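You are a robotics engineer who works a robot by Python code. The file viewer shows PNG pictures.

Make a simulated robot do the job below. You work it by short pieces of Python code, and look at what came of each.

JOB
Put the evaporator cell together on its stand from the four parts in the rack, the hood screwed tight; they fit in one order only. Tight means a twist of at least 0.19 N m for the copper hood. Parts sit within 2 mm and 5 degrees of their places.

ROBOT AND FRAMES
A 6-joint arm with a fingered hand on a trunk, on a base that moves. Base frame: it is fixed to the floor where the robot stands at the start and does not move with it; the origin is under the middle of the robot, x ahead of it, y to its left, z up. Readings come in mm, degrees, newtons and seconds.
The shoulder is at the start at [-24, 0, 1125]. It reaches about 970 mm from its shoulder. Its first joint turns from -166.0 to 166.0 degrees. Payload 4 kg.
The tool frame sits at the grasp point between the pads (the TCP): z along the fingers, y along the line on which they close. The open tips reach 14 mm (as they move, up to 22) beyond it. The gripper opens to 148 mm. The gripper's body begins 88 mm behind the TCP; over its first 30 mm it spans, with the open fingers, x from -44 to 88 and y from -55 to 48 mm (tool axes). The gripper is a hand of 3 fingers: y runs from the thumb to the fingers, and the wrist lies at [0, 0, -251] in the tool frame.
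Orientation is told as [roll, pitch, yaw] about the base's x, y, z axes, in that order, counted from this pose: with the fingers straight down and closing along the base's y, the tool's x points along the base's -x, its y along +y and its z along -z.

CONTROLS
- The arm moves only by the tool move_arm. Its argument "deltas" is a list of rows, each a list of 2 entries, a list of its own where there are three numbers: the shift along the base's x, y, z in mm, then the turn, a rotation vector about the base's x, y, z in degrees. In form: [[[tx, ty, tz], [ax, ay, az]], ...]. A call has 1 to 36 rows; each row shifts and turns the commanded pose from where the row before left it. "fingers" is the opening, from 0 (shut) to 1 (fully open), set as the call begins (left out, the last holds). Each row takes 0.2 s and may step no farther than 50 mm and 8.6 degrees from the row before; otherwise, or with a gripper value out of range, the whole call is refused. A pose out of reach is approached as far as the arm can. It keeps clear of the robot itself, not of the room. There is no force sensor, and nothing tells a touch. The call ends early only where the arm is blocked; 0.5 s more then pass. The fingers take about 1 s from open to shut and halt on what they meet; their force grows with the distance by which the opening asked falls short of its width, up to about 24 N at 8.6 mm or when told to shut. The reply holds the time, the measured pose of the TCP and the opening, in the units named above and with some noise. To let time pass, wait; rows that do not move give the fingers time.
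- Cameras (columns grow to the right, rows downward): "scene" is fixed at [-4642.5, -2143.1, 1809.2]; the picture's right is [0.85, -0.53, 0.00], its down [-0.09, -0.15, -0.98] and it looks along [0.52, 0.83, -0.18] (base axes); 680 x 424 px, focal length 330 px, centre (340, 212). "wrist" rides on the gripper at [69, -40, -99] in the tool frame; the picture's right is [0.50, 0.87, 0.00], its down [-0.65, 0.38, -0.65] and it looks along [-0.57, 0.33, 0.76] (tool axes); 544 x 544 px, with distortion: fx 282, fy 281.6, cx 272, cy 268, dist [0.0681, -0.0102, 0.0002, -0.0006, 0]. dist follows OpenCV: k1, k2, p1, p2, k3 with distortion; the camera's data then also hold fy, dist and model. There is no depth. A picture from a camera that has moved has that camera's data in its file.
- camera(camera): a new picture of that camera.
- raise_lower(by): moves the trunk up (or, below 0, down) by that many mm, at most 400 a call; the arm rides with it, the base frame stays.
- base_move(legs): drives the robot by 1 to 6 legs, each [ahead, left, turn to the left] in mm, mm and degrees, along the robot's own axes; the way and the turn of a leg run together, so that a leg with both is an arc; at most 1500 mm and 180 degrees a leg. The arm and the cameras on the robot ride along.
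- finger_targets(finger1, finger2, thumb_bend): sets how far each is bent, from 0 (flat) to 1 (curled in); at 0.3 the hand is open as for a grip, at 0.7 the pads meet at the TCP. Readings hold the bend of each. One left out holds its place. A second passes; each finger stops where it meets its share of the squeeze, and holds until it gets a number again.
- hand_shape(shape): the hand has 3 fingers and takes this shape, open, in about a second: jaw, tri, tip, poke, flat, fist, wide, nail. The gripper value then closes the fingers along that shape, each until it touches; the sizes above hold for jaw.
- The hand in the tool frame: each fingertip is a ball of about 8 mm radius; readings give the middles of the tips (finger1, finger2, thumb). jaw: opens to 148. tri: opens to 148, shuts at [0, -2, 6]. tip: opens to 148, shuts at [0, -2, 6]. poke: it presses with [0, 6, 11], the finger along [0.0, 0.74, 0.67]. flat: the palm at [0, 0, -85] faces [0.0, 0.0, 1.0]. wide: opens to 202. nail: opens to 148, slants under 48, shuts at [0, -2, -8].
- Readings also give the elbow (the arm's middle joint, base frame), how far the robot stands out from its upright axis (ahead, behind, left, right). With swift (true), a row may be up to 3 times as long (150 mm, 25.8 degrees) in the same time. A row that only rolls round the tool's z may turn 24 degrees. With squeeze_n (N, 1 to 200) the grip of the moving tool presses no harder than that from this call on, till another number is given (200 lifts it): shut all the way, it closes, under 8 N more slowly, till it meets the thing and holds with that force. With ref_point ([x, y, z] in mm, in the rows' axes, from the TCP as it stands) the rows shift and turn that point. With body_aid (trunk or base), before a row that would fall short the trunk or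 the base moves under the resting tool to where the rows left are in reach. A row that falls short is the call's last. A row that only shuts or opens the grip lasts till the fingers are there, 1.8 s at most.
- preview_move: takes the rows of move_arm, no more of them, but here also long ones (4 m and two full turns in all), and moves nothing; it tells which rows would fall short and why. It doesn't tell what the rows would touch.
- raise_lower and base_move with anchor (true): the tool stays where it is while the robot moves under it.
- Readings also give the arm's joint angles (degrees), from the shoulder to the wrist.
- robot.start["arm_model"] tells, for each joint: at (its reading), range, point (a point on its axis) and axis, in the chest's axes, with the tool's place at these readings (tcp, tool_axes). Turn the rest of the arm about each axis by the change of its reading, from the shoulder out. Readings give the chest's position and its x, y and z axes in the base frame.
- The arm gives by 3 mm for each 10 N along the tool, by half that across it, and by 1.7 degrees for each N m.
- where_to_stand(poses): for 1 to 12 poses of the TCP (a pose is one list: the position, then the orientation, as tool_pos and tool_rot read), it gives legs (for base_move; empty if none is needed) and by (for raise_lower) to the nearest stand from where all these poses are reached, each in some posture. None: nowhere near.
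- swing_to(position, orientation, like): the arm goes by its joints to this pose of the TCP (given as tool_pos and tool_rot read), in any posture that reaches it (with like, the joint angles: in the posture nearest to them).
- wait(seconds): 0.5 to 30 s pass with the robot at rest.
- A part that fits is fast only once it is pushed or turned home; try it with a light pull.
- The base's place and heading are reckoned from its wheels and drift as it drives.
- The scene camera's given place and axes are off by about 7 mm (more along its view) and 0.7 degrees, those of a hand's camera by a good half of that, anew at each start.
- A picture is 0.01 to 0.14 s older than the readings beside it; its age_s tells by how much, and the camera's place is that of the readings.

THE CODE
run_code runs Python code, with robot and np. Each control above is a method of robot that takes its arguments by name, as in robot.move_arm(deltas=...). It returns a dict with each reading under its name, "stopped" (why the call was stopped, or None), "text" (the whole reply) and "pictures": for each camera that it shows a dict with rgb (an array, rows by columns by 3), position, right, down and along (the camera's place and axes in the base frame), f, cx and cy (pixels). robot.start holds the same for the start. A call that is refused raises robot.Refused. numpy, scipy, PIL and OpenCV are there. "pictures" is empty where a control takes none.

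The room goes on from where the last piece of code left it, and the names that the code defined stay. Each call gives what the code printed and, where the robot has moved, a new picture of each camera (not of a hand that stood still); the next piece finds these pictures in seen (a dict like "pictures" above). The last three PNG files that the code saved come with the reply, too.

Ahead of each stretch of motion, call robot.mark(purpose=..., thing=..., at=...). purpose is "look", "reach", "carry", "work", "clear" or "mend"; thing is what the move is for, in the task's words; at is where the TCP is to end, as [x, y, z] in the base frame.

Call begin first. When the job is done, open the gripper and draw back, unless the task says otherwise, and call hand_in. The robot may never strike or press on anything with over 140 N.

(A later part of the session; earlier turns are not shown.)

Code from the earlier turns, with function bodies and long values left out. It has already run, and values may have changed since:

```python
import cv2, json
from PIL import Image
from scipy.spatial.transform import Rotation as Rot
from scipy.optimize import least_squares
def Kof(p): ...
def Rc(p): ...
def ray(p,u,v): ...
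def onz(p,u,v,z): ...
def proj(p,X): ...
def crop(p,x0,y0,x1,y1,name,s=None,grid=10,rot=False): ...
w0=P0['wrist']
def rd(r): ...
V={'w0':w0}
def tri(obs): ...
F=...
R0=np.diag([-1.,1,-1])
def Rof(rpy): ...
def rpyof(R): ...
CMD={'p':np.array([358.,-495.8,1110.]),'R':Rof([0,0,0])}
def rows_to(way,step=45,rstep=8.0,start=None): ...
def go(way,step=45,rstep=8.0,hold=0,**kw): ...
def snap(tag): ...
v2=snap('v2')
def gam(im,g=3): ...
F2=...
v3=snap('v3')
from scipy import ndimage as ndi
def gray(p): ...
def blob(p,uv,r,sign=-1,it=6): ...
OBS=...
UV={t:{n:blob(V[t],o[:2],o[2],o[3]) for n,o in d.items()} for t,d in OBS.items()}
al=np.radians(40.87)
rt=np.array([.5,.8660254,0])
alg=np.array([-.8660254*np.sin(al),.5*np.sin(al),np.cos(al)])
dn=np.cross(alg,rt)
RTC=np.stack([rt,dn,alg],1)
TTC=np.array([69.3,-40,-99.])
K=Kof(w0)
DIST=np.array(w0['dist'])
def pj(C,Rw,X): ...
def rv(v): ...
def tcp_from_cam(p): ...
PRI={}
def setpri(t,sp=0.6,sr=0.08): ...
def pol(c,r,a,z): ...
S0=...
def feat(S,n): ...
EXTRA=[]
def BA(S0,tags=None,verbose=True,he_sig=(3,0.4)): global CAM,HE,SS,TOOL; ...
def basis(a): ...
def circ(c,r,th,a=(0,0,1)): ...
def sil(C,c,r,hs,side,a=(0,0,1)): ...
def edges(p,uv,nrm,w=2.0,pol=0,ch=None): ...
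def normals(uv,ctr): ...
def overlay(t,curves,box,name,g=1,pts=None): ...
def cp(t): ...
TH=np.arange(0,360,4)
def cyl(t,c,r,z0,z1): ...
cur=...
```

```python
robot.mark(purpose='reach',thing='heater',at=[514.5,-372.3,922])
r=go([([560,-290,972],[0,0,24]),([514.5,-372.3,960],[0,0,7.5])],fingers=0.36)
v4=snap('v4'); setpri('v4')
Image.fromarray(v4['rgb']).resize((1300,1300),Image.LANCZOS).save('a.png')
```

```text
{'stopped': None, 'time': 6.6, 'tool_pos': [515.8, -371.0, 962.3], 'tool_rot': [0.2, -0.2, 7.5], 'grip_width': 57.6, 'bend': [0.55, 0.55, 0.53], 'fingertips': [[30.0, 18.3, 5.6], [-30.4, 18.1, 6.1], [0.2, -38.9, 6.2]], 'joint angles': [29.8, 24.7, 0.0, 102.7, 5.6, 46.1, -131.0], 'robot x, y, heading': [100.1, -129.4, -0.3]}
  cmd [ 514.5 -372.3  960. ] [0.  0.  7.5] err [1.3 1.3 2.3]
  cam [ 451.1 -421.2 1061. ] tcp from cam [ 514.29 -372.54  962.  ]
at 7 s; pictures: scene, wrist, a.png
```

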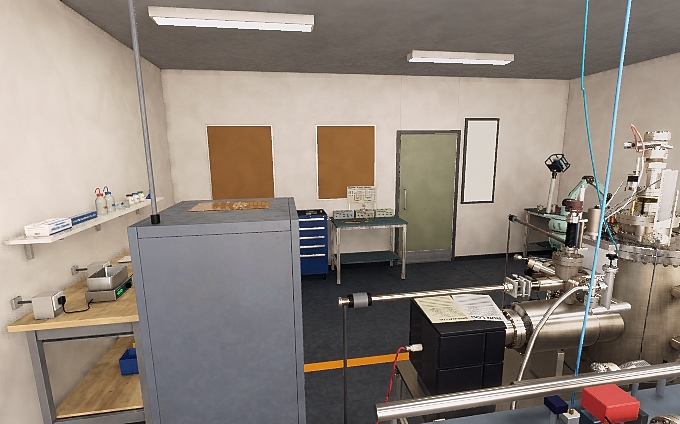

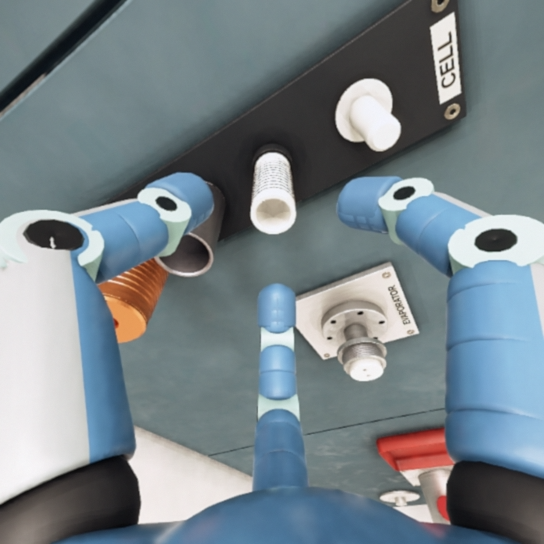

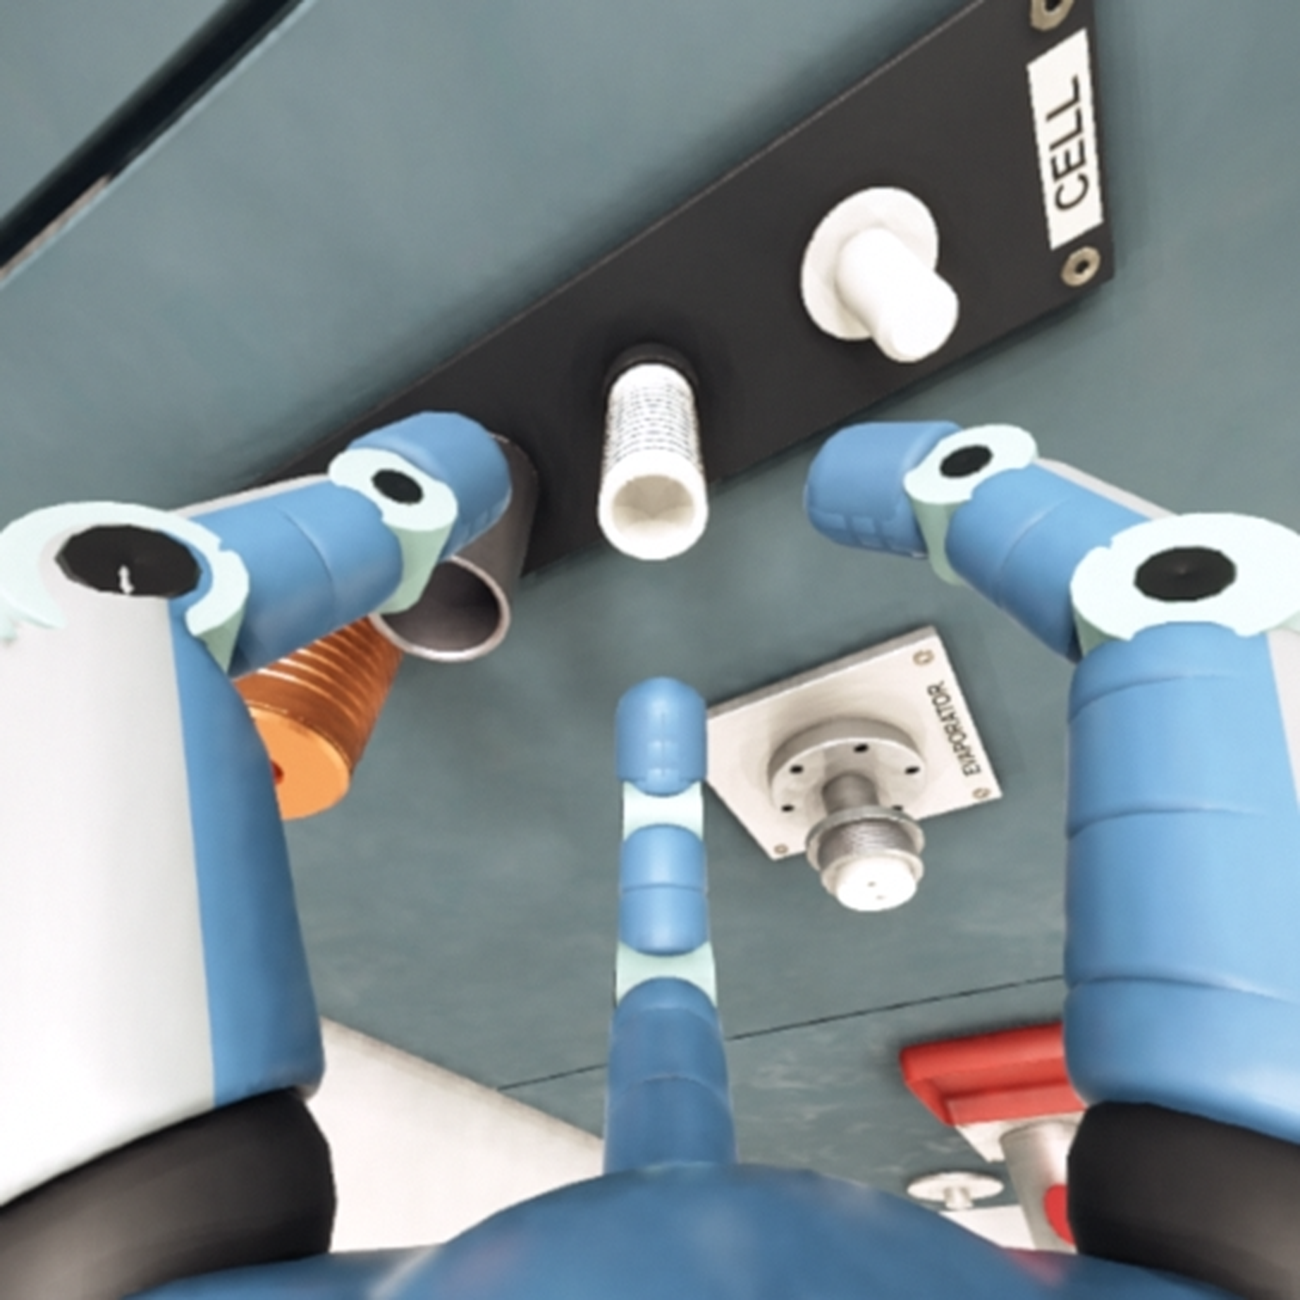

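```python
v4=snap('v4')
def setpri(t,sp=0.7,sr=0.1):
    p=V[t]; a,R=tcp_from_cam(p)
    pos=(a+np.array(p['r']['tool_pos'])+p['cmd'][0])/3
    Rm=Rot.from_matrix([R,Rof(p['r']['tool_rot']),p['cmd'][1]]).mean().as_matrix()
    PRI[t]=(pos,Rm,sp,sr); TOOL[t]=(pos,Rm); CAM[t]=(pos+Rm@(TTC+HE[:3]),Rm@RTC@rv(HE[3:]))
setpri('v4')
def autofeat(t,names):
    UV.setdefault(t,{})
    for n in names:
        X=feat(SS,n); uv=pj(*CAM[t],X)[0]; dep=(X-CAM[t][0])@CAM[t][1][:,2]
        rr={'s':4.6,'h':3.2,'p':2.4,'r':5.2}[n[0]]*282/dep+1.2
        b=blob(V[t],uv,rr,1 if n[0]=='r' else -1); UV[t][n]=b; print(n,uv,b-uv,round(rr,1))
autofeat('v4',['r2','s1','s2','s4','h1','h2','h3','h4','p1','p2'])
crop(gam(v4['rgb'],2),225,135,325,245,'a.png')
crop(gam(v4['rgb'],2),315,65,415,165,'b.png')
crop(gam(v4['rgb'],1.5),295,260,425,390,'c.png')
```

```text
cam [ 451.1 -421.2 1061. ] tcp from cam [ 514.29 -372.54  962.  ]
r2 [450.9 113.5] [ 1.58 -2.59] 9.2
s1 [385.84 276.1 ] [ 0.07 -1.35] 6.0
s2 [409.86 332.43] [0.42 0.66] 5.1
s4 [326.63 356.11] [0.68 0.39] 4.8
h1 [360.14 313.97] [-0.21 -1.27] 4.3
h2 [381.47 323.06] [-0.29 -1.15] 4.2
h3 [333.12 322.79] [-0.2  -1.25] 4.2
h4 [329.26 339.06] [-0.17 -1.24] 4.0
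p1 [364.52 370.51] [-0.24 -0.98] 3.7
p2 [368.37 376.15] [-0.58 -1.11] 3.6
at 7 s; pictures: a.png, b.png, c.png
```

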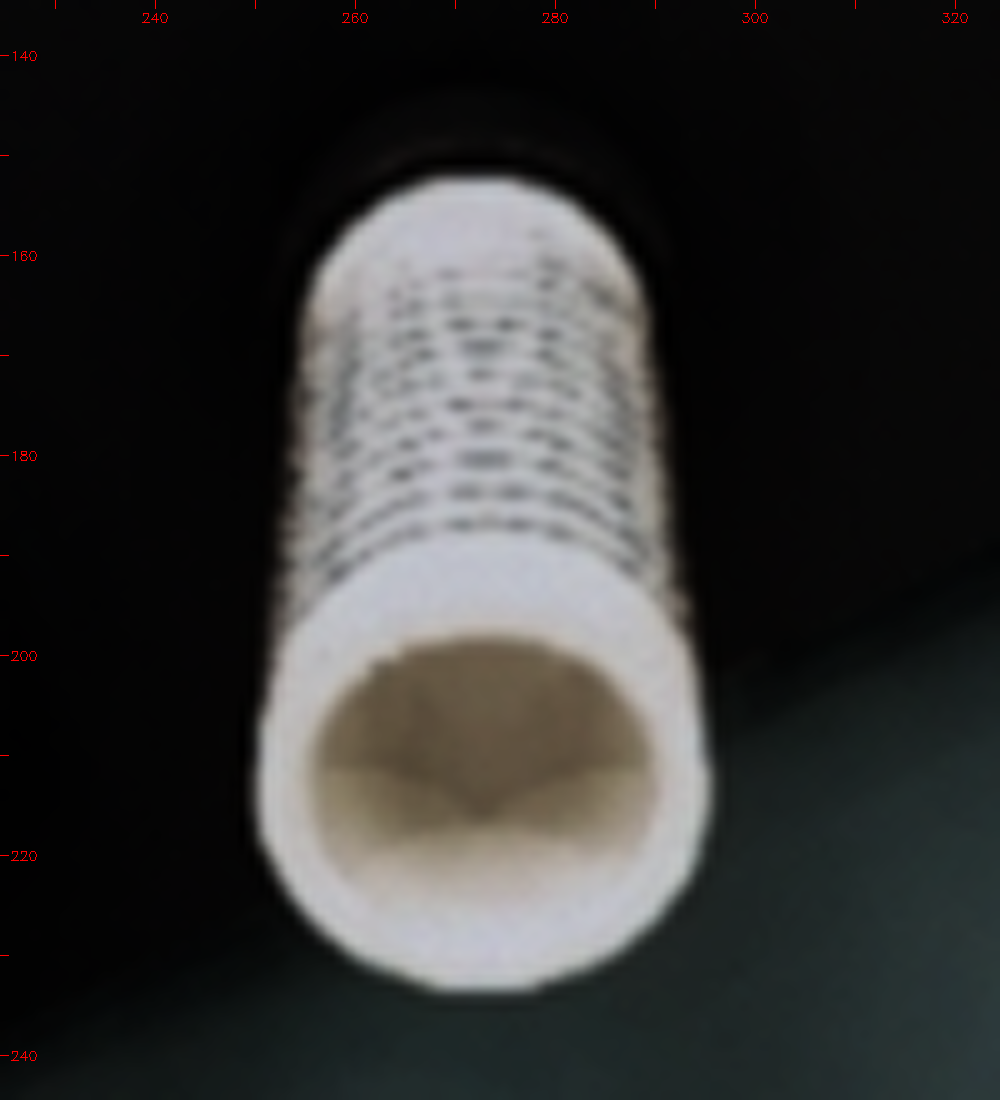

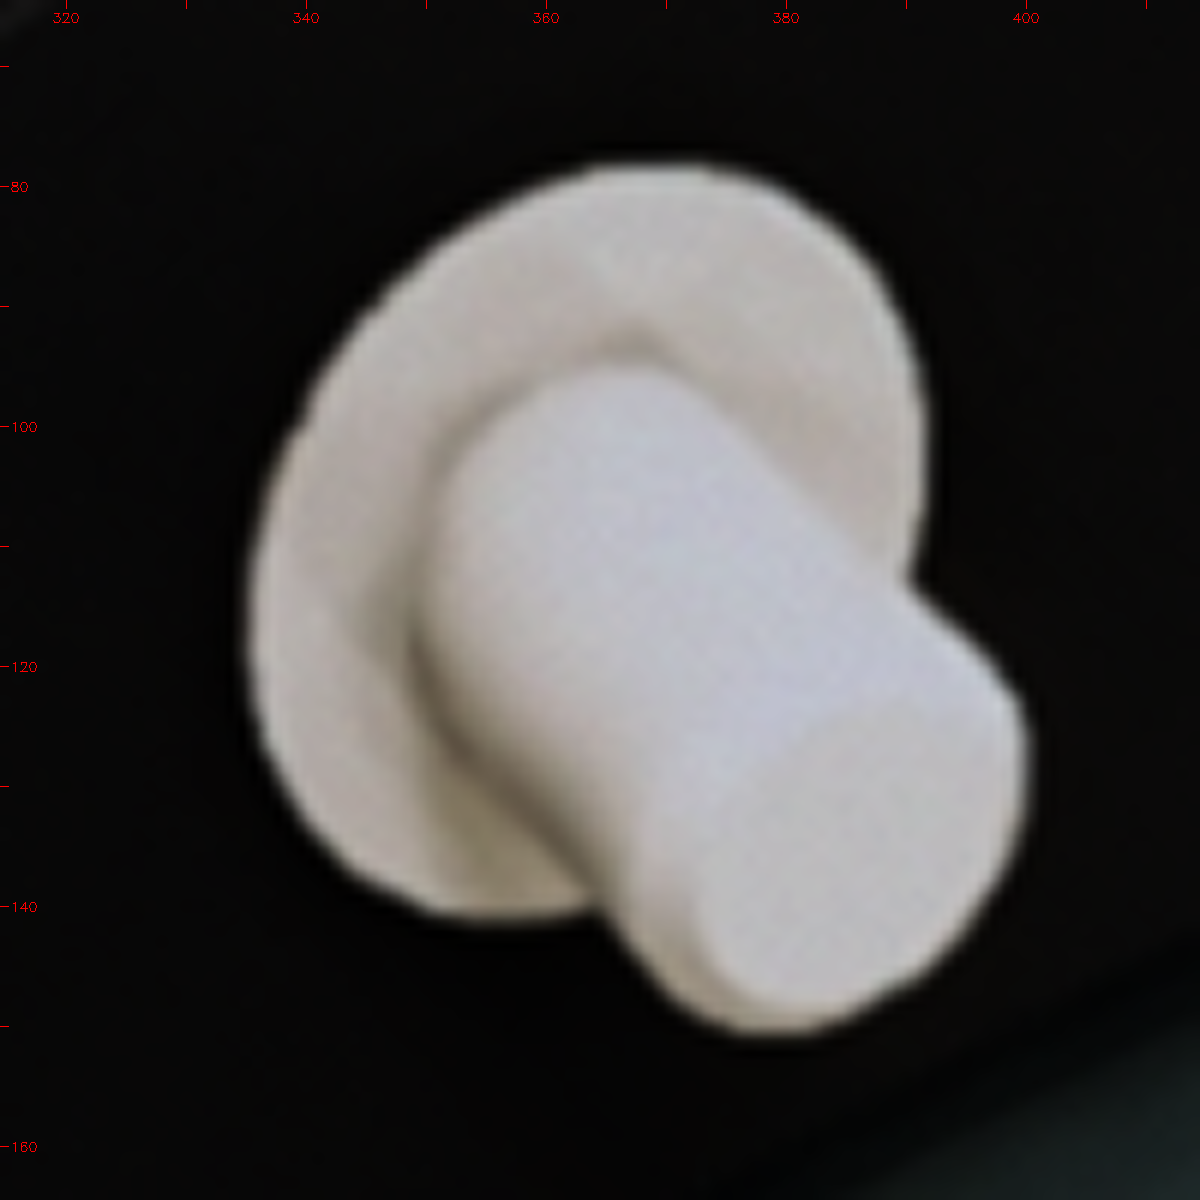

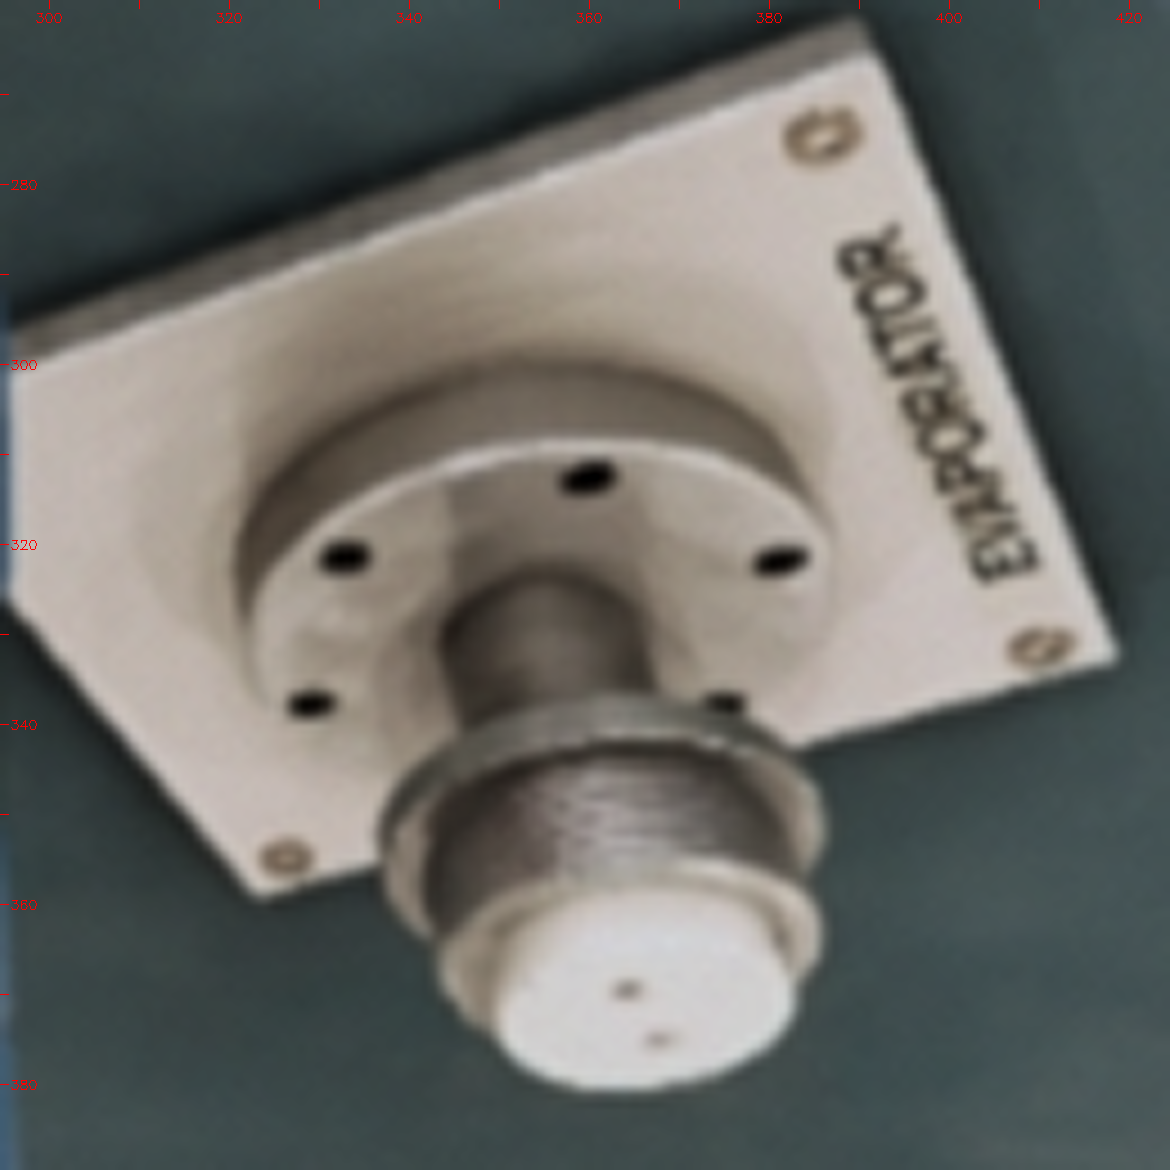

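```python
def setpri(t,sp=1.0,sr=0.12):
    p=V[t]; a,R=tcp_from_cam(p)
    pos=0.45*a+0.3*np.array(p['r']['tool_pos'])+0.25*p['cmd'][0]
    Rm=Rot.from_matrix([R,Rof(p['r']['tool_rot']),p['cmd'][1]]).mean().as_matrix()
    PRI[t]=(pos,Rm,sp,sr); TOOL[t]=(pos,Rm); CAM[t]=(pos+Rm@(TTC+HE[:3]),Rm@RTC@rv(HE[3:]))
for t in('v2','v3','v4'): setpri(t)
for n in('s2','s4'): UV['v4'].pop(n)
s=BA(dict(SS),verbose=False)
S1=dict(SS); S1.update(hx=514.5,hy=-372.2,hr=12,hri=9,hz0=872,hz1=928, kx=453.8,ky=-347.2,kR=16.5,kz0=862,kr=8,kz1=903, gx=571.3,gy=-397.2,gR=18,gr=16,gz1=925,ox=633.5,oy=-415.5,oR=23,oz1=944.5,orr=7,wr=15.5)
# contour spec: (view, centre fn, radius key, angle range relative to direction toward camera, polarity, step)
def C_(x,y,z): return lambda S:(S[x],S[y],S[z])
SPEC=[]
for t in('v1','v2','v4'):
    SPEC+=[(t,C_('hx','hy','hz1'),'hr',(100,260),-1),(t,C_('hx','hy','hz1'),'hri',(-80,80),1),(t,C_('hx','hy','hz0'),'hr',(-60,60),-1),
           (t,C_('kx','ky','kz0'),'kR',(-120,120),-1),(t,C_('kx','ky','kz1'),'kr',(110,250),-1)]
for t in('v1','v2'):
    SPEC+=[(t,C_('gx','gy','gz1'),'gr',(-100,100),1),(t,C_('gx','gy','gz1'),'gR',(120,240),-1),(t,C_('ox','oy','oz1'),'orr',(-170,170),1)]
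SPEC+=[('v1',C_('ox','oy','oz1'),'oR',(-170,170),-1),('v4',C_('gx','gy','gz1'),'gR',(120,240),-1),('w0',C_('ox','oy','oz1'),'oR',(-170,170),-1)]
for t in('v2','v3','v4'): SPEC+=[(t,C_('cx','cy','zt'),'wr',(130,230) if t!='v3' else (80,280),-1)]
def measure(SPEC,S,w=2.0,minst=8):
    M=[]
    for sp in SPEC:
        t,cf,rk,(a0,a1),pl=sp[:5]; c=np.array(cf(S)); C=CAM[t][0]; az=np.degrees(np.arctan2(C[1]-c[1],C[0]-c[0]))
        th=az+np.linspace(a0,a1,14); X=circ(c,S[rk],th); uv=pj(*CAM[t],X); t2=pj(*CAM[t],circ(c,S[rk],th+1))-uv
        n=np.c_[t2[:,1],-t2[:,0]]; n/=np.linalg.norm(n,axis=1)[:,None]; n*=np.sign(((uv-pj(*CAM[t],c))*n).sum(1))[:,None]
        e,st=edges(V[t],uv,n,w,pl); ok=st>minst
        M.append((t,cf,rk,th[ok],n[ok],e[ok]))
    return M
def mres(M,sig=0.5):
    return lambda S,cams,tools: np.concatenate([((pj(*cams[t],circ(cf(S),S[rk],th))-e)*n).sum(1)/sig for t,cf,rk,th,n,e in M if len(th)])
for w in(3,1.5):
    M=measure(SPEC,S1,w); EXTRA[:]=[mres(M)]; s=BA(S1,verbose=(w<2)); S1=dict(SS)
print([ (m[0],m[2],len(m[3]),round(float(np.sqrt(np.mean(mres([m],1)(SS,CAM,TOOL)**2))),2)) for m in M if len(m[3])])
overlay('v4',[circ(m[1](SS),SS[m[2]],TH) for m in M],(150,60,410,390),'a.png',pts=np.concatenate([m[5] for m in M if m[0]=='v4']))
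```

```text
cost 64.49065152435249 551
cx=599.98±2.40, cy=-192.99±2.21, phi=-22.95±0.28, sa=51.53±0.32, zs=860.14±3.33, rb=29.25±0.18, zf=872.93±3.29, d=5.94±0.09, zt=921.46±3.20, pphi=66.42±0.75, r1x=399.46±2.03, r1y=-355.02±2.08, r2x=421.16±1.96, r2y=-303.18±2.01, r3x=658.96±3.04, r3y=-464.88±2.85, zr=861.29±3.26, hx=514.24±2.29, hy=-372.12±2.32, hr=12.32±0.13, hri=9.35±0.11, hz0=870.20±3.26, hz1=928.10±3.16, kx=453.99±2.10, ky=-346.94±2.14, kR=17.23±0.11, kz0=860.48±3.26, kr=8.08±0.19, kz1=905.12±3.20, gx=569.89±2.55, gy=-397.57±2.49, gR=18.28±0.26, gr=15.29±0.17, gz1=925.68±3.21, ox=631.86±2.78, oy=-415.43±2.68, oR=24.13±0.23, oz1=944.95±3.17, orr=7.31±0.15, wr=15.48±0.14
HE [-1.42  0.08  0.03 -0.14  0.27  0.15] [2.19 2.27 2.99 0.11 0.17 0.21]
w0 [ 259.3  -365.86 1111.86] [-0.26  0.1  -0.14] dev [ 1.1   0.84  2.26 -0.26  0.05 -0.14]
v1 [ 357.43 -495.29 1110.4 ] [-0.02 -0.04  0.04] dev [-0.17  0.31 -0.   -0.02 -0.04  0.04]
v2 [ 444.75 -371.15  985.25] [-0.15  0.16 -0.04] dev [-0.06 -0.69  0.23 -0.04  0.04 -0.08]
v3 [ 603.3  -201.07  959.54] [ 0.17  0.2  40.04] dev [-0.18  0.19 -0.59  0.01  0.21 -0.03]
v4 [ 515.48 -371.87  961.98] [ 0.16 -0.18  7.55] dev [ 0.46 -0.05  0.25  0.04 -0.06  0.04]
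[('v1', 'hr', 14, 0.1), ('v1', 'hri', 14, 0.16), ('v1', 'hr', 14, 0.14), ('v1', 'kR', 14, 0.32), ('v1', 'kr', 14, 0.15), ('v2', 'hr', 14, 0.12), ('v2', 'hri', 14, 0.23), ('v2', 'hr', 14, 0.1), ('v2', 'kR', 14, 0.15), ('v2', 'kr', 14, 0.08), ('v4', 'hr', 14, 0.11), ('v4', 'hri', 14, 0.19), ('v4', 'hr', 14, 0.14), ('v4', 'kR', 14, 0.25), ('v4', 'kr', 14, 0.15), ('v1', 'gr', 14, 0.3), ('v1', 'gR', 13, 0.28), ('v1', 'orr', 14, 0.36), ('v2', 'gr', 14, 0.25), ('v2', 'gR', 14, 0.31), ('v2', 'orr', 13, 0.34), ('v1', 'oR', 14, 0.48), ('v4', 'gR', 13, 0.33), ('w0', 'oR', 14, 0.28), ('v2', 'wr', 14, 0.3), ('v3', 'wr', 14, 0.51), ('v4', 'wr', 14, 0.14)]
at 7 s; pictures: a.png
```

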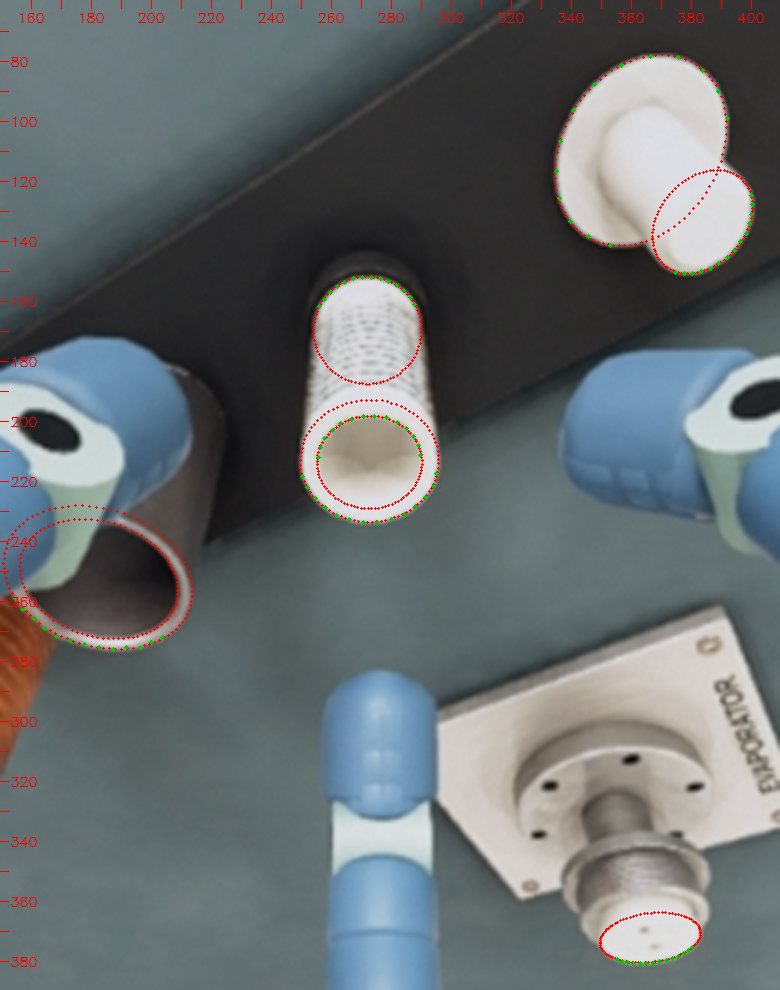

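```python
def sphere(t,c,r):
    C=CAM[t][0]; d=c-C; L=np.linalg.norm(d); d/=L
    return circ(c-d*r*r/L,r*np.sqrt(1-r*r/L/L),TH,d)
def tips(t,ft=None):
    p,R=TOOL[t]; return [p+R@np.array(f) for f in (ft or V[t]['r']['fingertips'])]
overlay('v4',[sphere('v4',c,8) for c in tips('v4')],(130,150,410,350),'a.png')
overlay('v3',[sphere('v3',c,8) for c in tips('v3')],(0,80,544,400),'b.png')
```

```text
at 7 s; pictures: a.png, b.png
```

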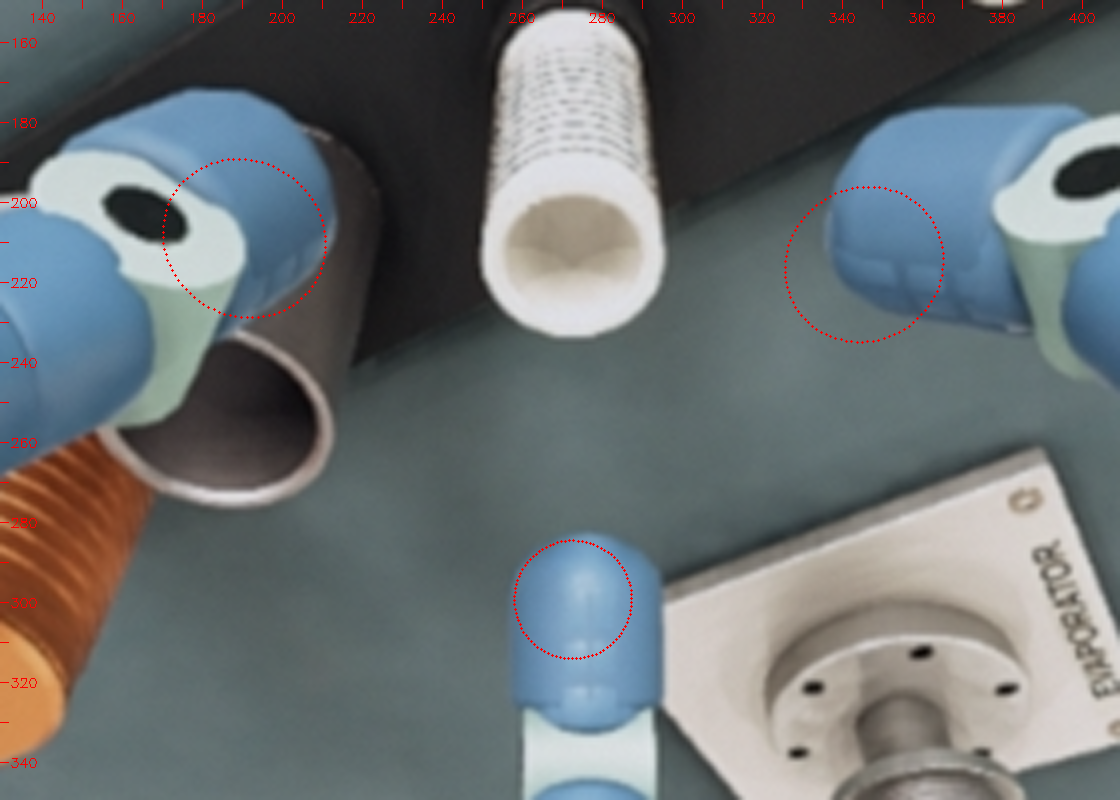

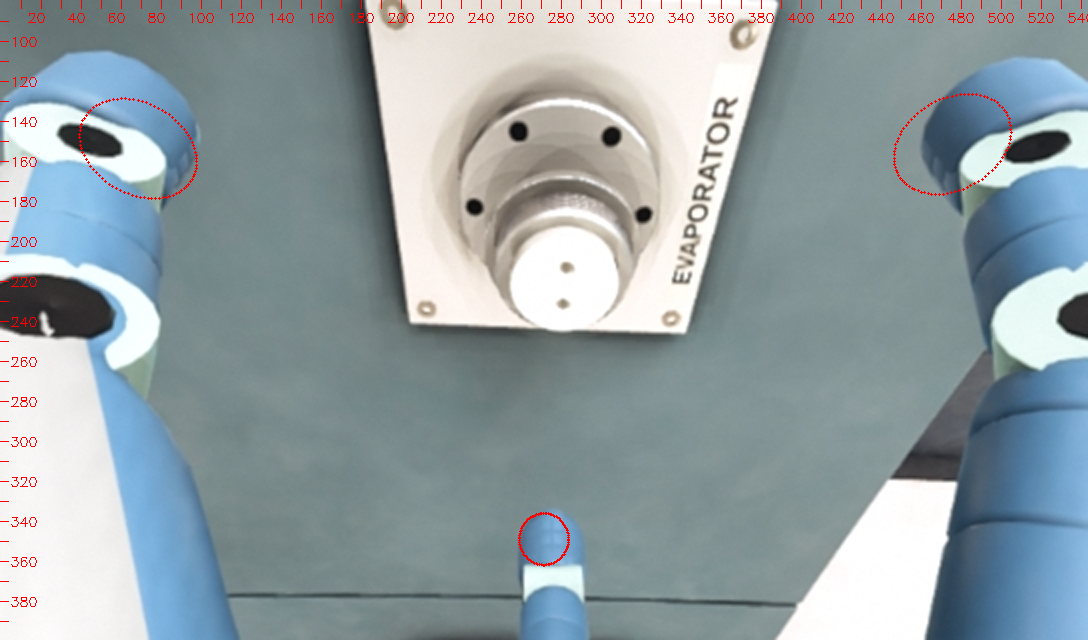

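```python
def he_of(cams,tools,t): return tools[t][1].T@(cams[t][0]-tools[t][0])-TTC
def toolproj(cams,tools,t,X): return pj(*cams[t],tools[t][0]+np.atleast_2d(X)@tools[t][1].T)
def finger_res(S,cams,tools):
    a=toolproj(cams,tools,'v4',[-30.4,18.1,6.1])[0]; b=toolproj(cams,tools,'v3',[-71.6,41.1,5.9])[0]
    return np.array([(a[0]-276.3)/0.7,(b[0]-274.3)/0.7,(a[1]-299)/3])
EXTRA[:]=[mres(M),finger_res]; s=BA(dict(SS))
print(toolproj(CAM,TOOL,'v4',[[-30.4,18.1,6.1],[-71.6,41.1,5.9]]))
```

```text
cost 64.84468212152608 554
cx=601.64±1.34, cy=-193.67±1.76, phi=-22.95±0.26, sa=51.69±0.26, zs=859.63±2.38, rb=29.34±0.14, zf=872.46±2.35, d=5.96±0.09, zt=921.13±2.28, pphi=66.42±0.74, r1x=400.51±1.52, r1y=-356.26±1.20, r2x=422.26±1.40, r2y=-304.29±1.27, r3x=660.63±2.25, r3y=-466.34±1.77, zr=860.90±2.36, hx=515.54±1.63, hy=-373.40±1.36, hr=12.34±0.13, hri=9.37±0.10, hz0=869.88±2.37, hz1=927.89±2.28, kx=455.16±1.50, ky=-348.17±1.26, kR=17.27±0.10, kz0=860.13±2.37, kr=8.10±0.19, kz1=904.85±2.32, gx=571.30±1.86, gy=-398.91±1.49, gR=18.32±0.25, gr=15.33±0.16, gz1=925.48±2.35, ox=633.39±2.06, oy=-416.80±1.66, oR=24.18±0.23, oz1=944.81±2.31, orr=7.33±0.15, wr=15.53±0.13
HE [-2.27 -1.56 -0.15 -0.15  0.27  0.15] [1.8  0.84 2.1  0.11 0.16 0.19]
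w0 [ 258.96 -365.74 1112.22] [-0.25  0.11 -0.12] dev [ 0.76  0.96  2.62 -0.25  0.06 -0.12]
v1 [ 357.37 -495.33 1110.53] [-0.02 -0.04  0.04] dev [-0.23  0.27  0.13 -0.02 -0.04  0.04]
v2 [ 444.88 -370.92  985.2 ] [-0.15  0.16 -0.03] dev [ 0.07 -0.46  0.18 -0.04  0.05 -0.07]
v3 [ 603.19 -201.31  959.46] [ 0.16  0.21 40.04] dev [-0.29 -0.06 -0.67  0.01  0.21 -0.03]
v4 [ 515.57 -371.78  961.89] [ 0.16 -0.19  7.54] dev [ 0.55  0.05  0.16  0.04 -0.06  0.03]
[[276.16 299.18]
 [274.35 348.75]]
at 7 s; pictures: none, as the robot has not moved
```

```python
robot.mark(purpose='reach',thing='heater',at=[515,-372,914])
r=go([([514.9,-372.1,914],None)],step=16,hold=1,fingers=0.27)
def settle_snap(tag,n=2):
    for i in range(n): robot.camera(camera='wrist')
    p=snap(tag); setpri(tag); return p
v5=settle_snap('v5')
def hcurves(t,S=None):
    S=S or SS; return cyl(t,(S['hx'],S['hy']),S['hr'],S['hz0'],S['hz1'])+[circ((S['hx'],S['hy'],S['hz1']),S['hri'],TH)]
overlay('v5',hcurves('v5')+[sphere('v5',c,8) for c in tips('v5')],(160,150,390,380),'a.png')
```

```text
{'stopped': None, 'time': 7.8, 'tool_pos': [516.5, -371.2, 915.2], 'tool_rot': [0.1, -0.1, 7.6], 'grip_width': 39.6, 'bend': [0.59, 0.59, 0.59], 'fingertips': [[23.3, 14.1, 6.3], [-25.1, 13.9, 5.8], [-0.3, -27.5, 5.9]], 'joint angles': [29.4, 29.4, 0.0, 104.0, 6.0, 40.1, -131.5], 'robot x, y, heading': [100.1, -129.4, -0.3]}
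  cmd [ 514.9 -372.1  914. ] [0.  0.  7.5] err [1.6 0.9 1.2]
  cam [ 451.6 -420.4 1013.2] tcp from cam [ 514.79 -371.74  914.2 ]
at 8 s; pictures: scene, wrist, a.png
```

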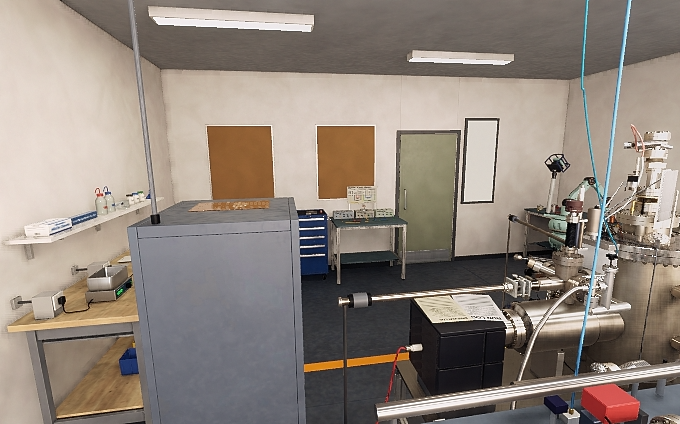

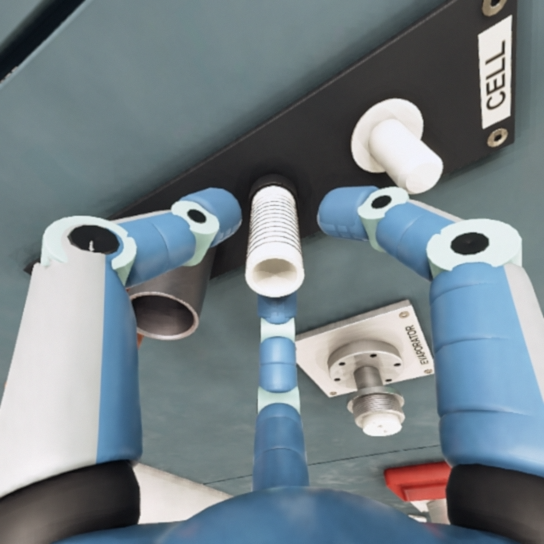

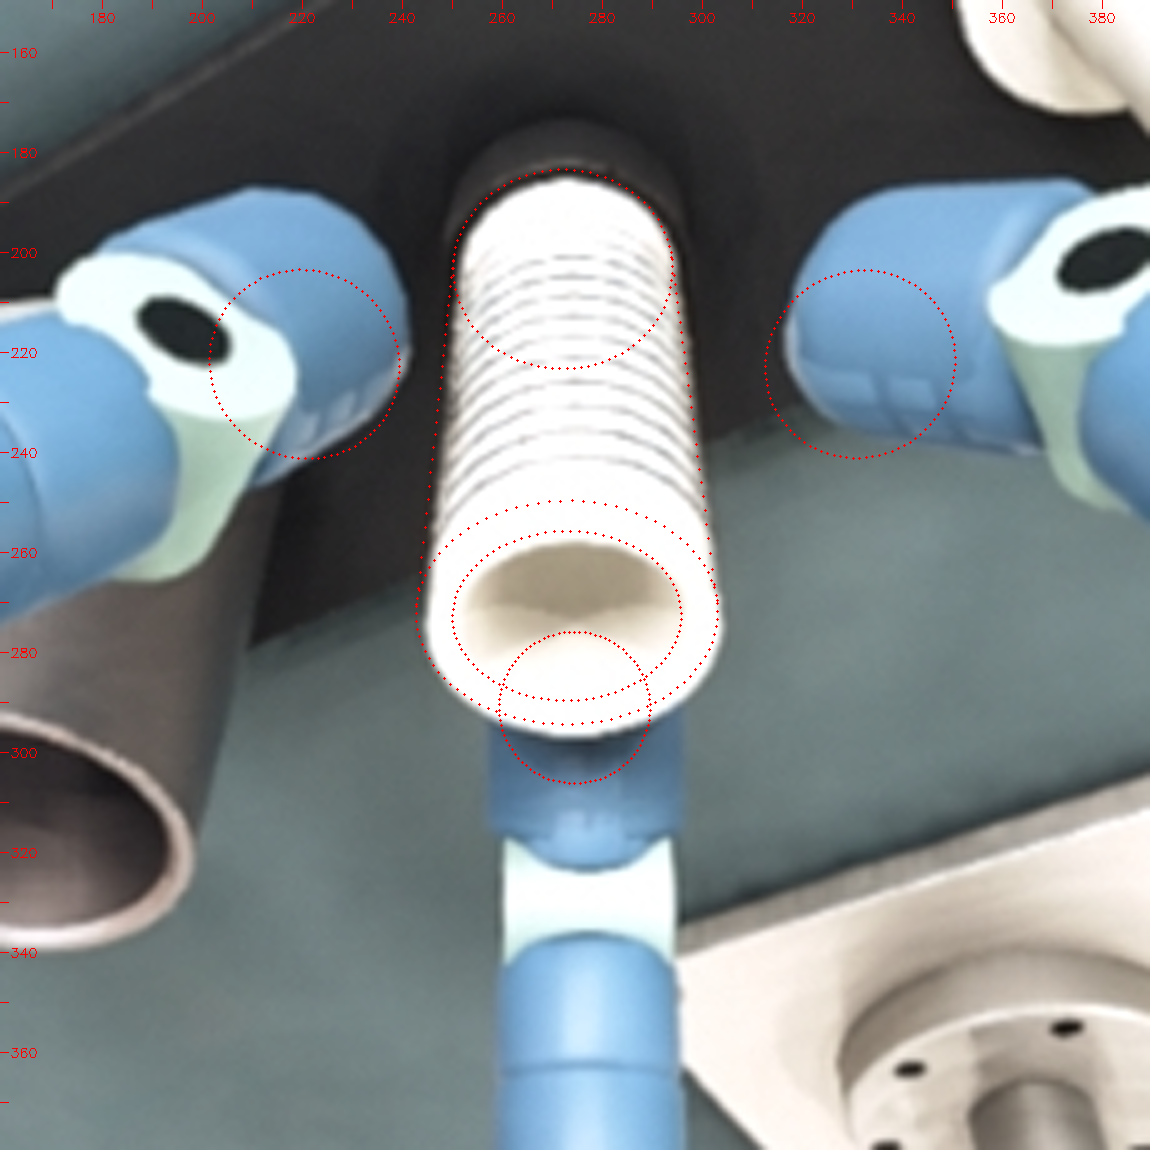

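```python
autofeat('v5',['r2','s1','h1','h2','h3','h4','p1','p2'])
s=BA(dict(SS),verbose=False)
SPEC+=[('v5',C_('hx','hy','hz1'),'hr',(100,260),-1),('v5',C_('hx','hy','hz1'),'hri',(-80,80),1),('v5',C_('hx','hy','hz0'),'hr',(-60,60),-1),('v5',C_('kx','ky','kz0'),'kR',(-110,110),-1),('v5',C_('kx','ky','kz1'),'kr',(110,250),-1),('v5',C_('gx','gy','gz1'),'gR',(130,230),-1),('v5',C_('cx','cy','zt'),'wr',(130,230),-1)]
for w in (2.5,1.5):
    M=measure(SPEC,SS,w); EXTRA[:]=[mres(M),finger_res]; s=BA(dict(SS),verbose=w<2)
def intool(t,X): return (np.array(X)-TOOL[t][0])@TOOL[t][1]
print('heater in tool',intool('v5',[SS['hx'],SS['hy'],908]))
```

```text
r2 [497.81 134.75] [0.3  2.46] 11.3
s1 [403.26 313.6 ] [0.25 0.76] 6.6
h1 [372.69 354.53] [0.24 0.6 ] 4.7
h2 [396.73 363.78] [0.15 0.45] 4.6
h3 [341.37 362.99] [0.26 0.48] 4.6
h4 [336.47 378.91] [0.29 0.29] 4.4
p1 [379.45 425.29] [0.28 0.38] 4.1
p2 [383.43 430.46] [ 0.47 -2.82] 4.0
cost 109.34139827646842 669
cx=601.83±1.31, cy=-193.24±1.70, phi=-22.90±0.25, sa=51.76±0.24, zs=859.37±2.31, rb=29.37±0.13, zf=872.16±2.28, d=5.95±0.09, zt=920.91±2.23, pphi=66.75±0.65, r1x=400.62±1.50, r1y=-356.18±1.14, r2x=422.38±1.37, r2y=-304.13±1.20, r3x=660.82±2.14, r3y=-466.07±1.71, zr=860.92±2.29, hx=515.62±1.58, hy=-373.24±1.30, hr=12.30±0.10, hri=9.40±0.08, hz0=869.95±2.30, hz1=928.02±2.22, kx=455.29±1.47, ky=-347.99±1.20, kR=17.23±0.08, kz0=860.03±2.29, kr=8.00±0.14, kz1=904.93±2.24, gx=571.23±1.76, gy=-398.77±1.43, gR=18.24±0.24, gr=15.32±0.16, gz1=925.75±2.24, ox=633.52±2.00, oy=-416.52±1.60, oR=24.17±0.22, oz1=944.85±2.26, orr=7.34±0.15, wr=15.61±0.12
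HE [-2.39 -1.59 -0.12 -0.15  0.29  0.12] [1.77 0.83 2.09 0.1  0.15 0.18]
w0 [ 259.04 -365.7  1112.57] [-0.27  0.16 -0.11] dev [ 0.84  1.    2.97 -0.27  0.11 -0.11]
v1 [ 357.52 -495.16 1110.57] [-0.03 -0.04  0.04] dev [-0.08  0.44  0.17 -0.03 -0.04  0.04]
v2 [ 444.93 -370.78  985.28] [-0.16  0.17 -0.03] dev [ 0.12 -0.32  0.26 -0.06  0.06 -0.07]
v3 [ 603.28 -201.08  959.53] [ 0.17  0.21 40.05] dev [-0.2   0.18 -0.6   0.01  0.21 -0.02]
v4 [ 515.62 -371.58  961.84] [ 0.16 -0.19  7.53] dev [ 0.61  0.24  0.1   0.04 -0.06  0.02]
v5 [ 515.07 -372.33  914.39] [ 0.11 -0.09  7.59] dev [-0.42 -0.87 -0.17  0.04 -0.01 -0.  ]
heater in tool [-0.42 -0.99  6.39]
at 8 s; pictures: none, as the robot has not moved
```

```python
UV['v5'].pop('p2',None)
r=go([(CMD['p']+[0.45,-1.25,0],None)])
r=go([],hold=1,fingers=0,squeeze_n=7)
v6=settle_snap('v6')
overlay('v6',hcurves('v6')+[sphere('v6',c,8) for c in tips('v6')],(160,150,390,380),'a.png')
```

```text
{'stopped': None, 'time': 8.2, 'tool_pos': [516.8, -373.0, 915.0], 'tool_rot': [0.1, -0.2, 7.7], 'grip_width': 40.4, 'bend': [0.59, 0.59, 0.59], 'fingertips': [[23.3, 14.1, 6.3], [-25.1, 13.9, 5.8], [-0.3, -27.5, 5.9]], 'joint angles': [29.5, 29.5, 0.0, 103.8, 6.1, 40.2, -131.6], 'robot x, y, heading': [100.1, -129.4, -0.3]}
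  cmd [ 515.35 -373.35  914.  ] [0.  0.  7.5] err [1.45 0.35 1.  ]
{'stopped': None, 'time': 9.5, 'tool_pos': [516.8, -373.0, 914.9], 'tool_rot': [0.1, -0.1, 7.6], 'grip_width': 18.9, 'bend': [0.65, 0.64, 0.65], 'fingertips': [[15.6, 8.2, 7.0], [-15.2, 8.8, 5.9], [-0.4, -16.2, 6.0]], 'joint angles': [29.6, 29.5, 0.0, 103.8, 6.1, 40.2, -131.6], 'robot x, y, heading': [100.1, -129.4, -0.3]}
  cmd [ 515.35 -373.35  914.  ] [0.  0.  7.5] err [1.45 0.35 0.9 ]
  cam [ 452.4 -423.3 1012.8] tcp from cam [ 515.59 -374.64  913.8 ]
at 10 s; pictures: scene, wrist, a.png
```

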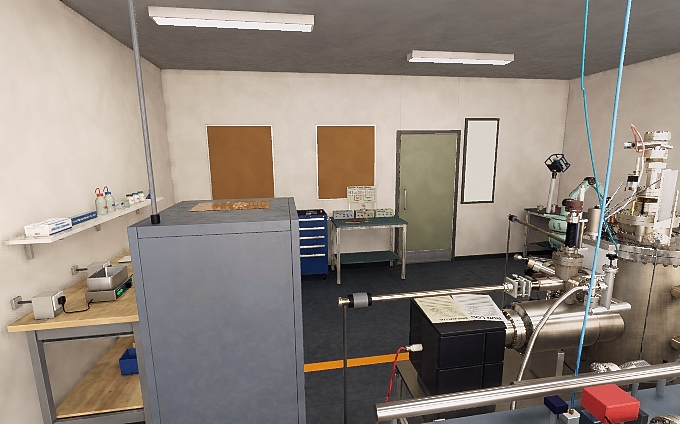

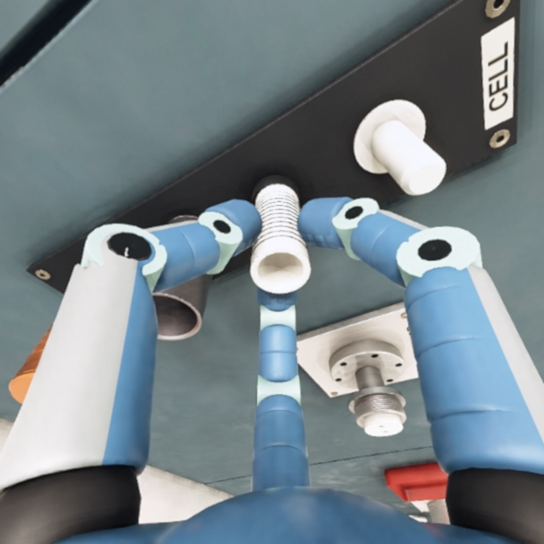

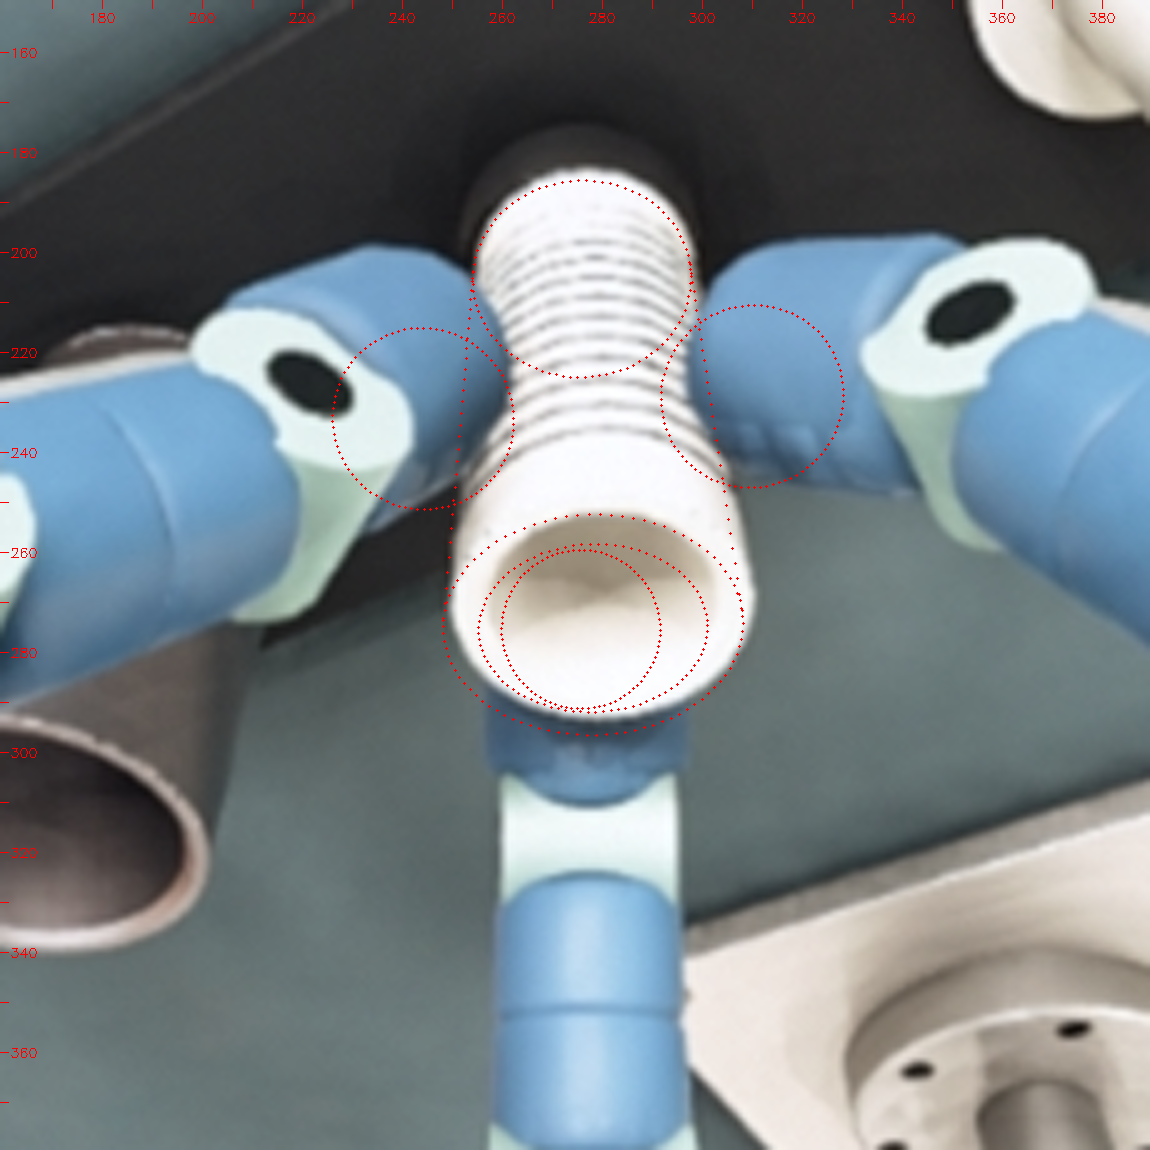

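```python
robot.mark(purpose='carry',thing='heater',at=[602,-193,965])
p=CMD['p'].copy()
r=go([(p+[0,0,16],None,8),(p+[0,0,76],None,30)],hold=1,fingers=0,squeeze_n=14)
v7=settle_snap('v7')
crop(gam(v7['rgb'],0.6),220,100,335,215,'a.png')
crop(gam(v7['rgb'],1.5),215,165,345,305,'b.png')
```

```text
{'stopped': None, 'time': 11.0, 'tool_pos': [516.5, -375.6, 990.7], 'tool_rot': [0.1, -0.2, 7.6], 'grip_width': 20.5, 'bend': [0.65, 0.65, 0.65], 'fingertips': [[14.8, 7.5, 5.0], [-15.2, 8.8, 5.9], [0.2, -15.9, 4.7]], 'joint angles': [30.3, 22.4, 0.0, 101.1, 5.2, 50.0, -131.0], 'robot x, y, heading': [100.2, -129.4, -0.3]}
  cmd [ 515.35 -373.35  990.  ] [0.  0.  7.5] err [ 1.15 -2.25  0.7 ]
  cam [ 452.5 -424.  1088.9] tcp from cam [ 515.69 -375.34  989.9 ]
at 11 s; pictures: scene, wrist, a.png, b.png
```

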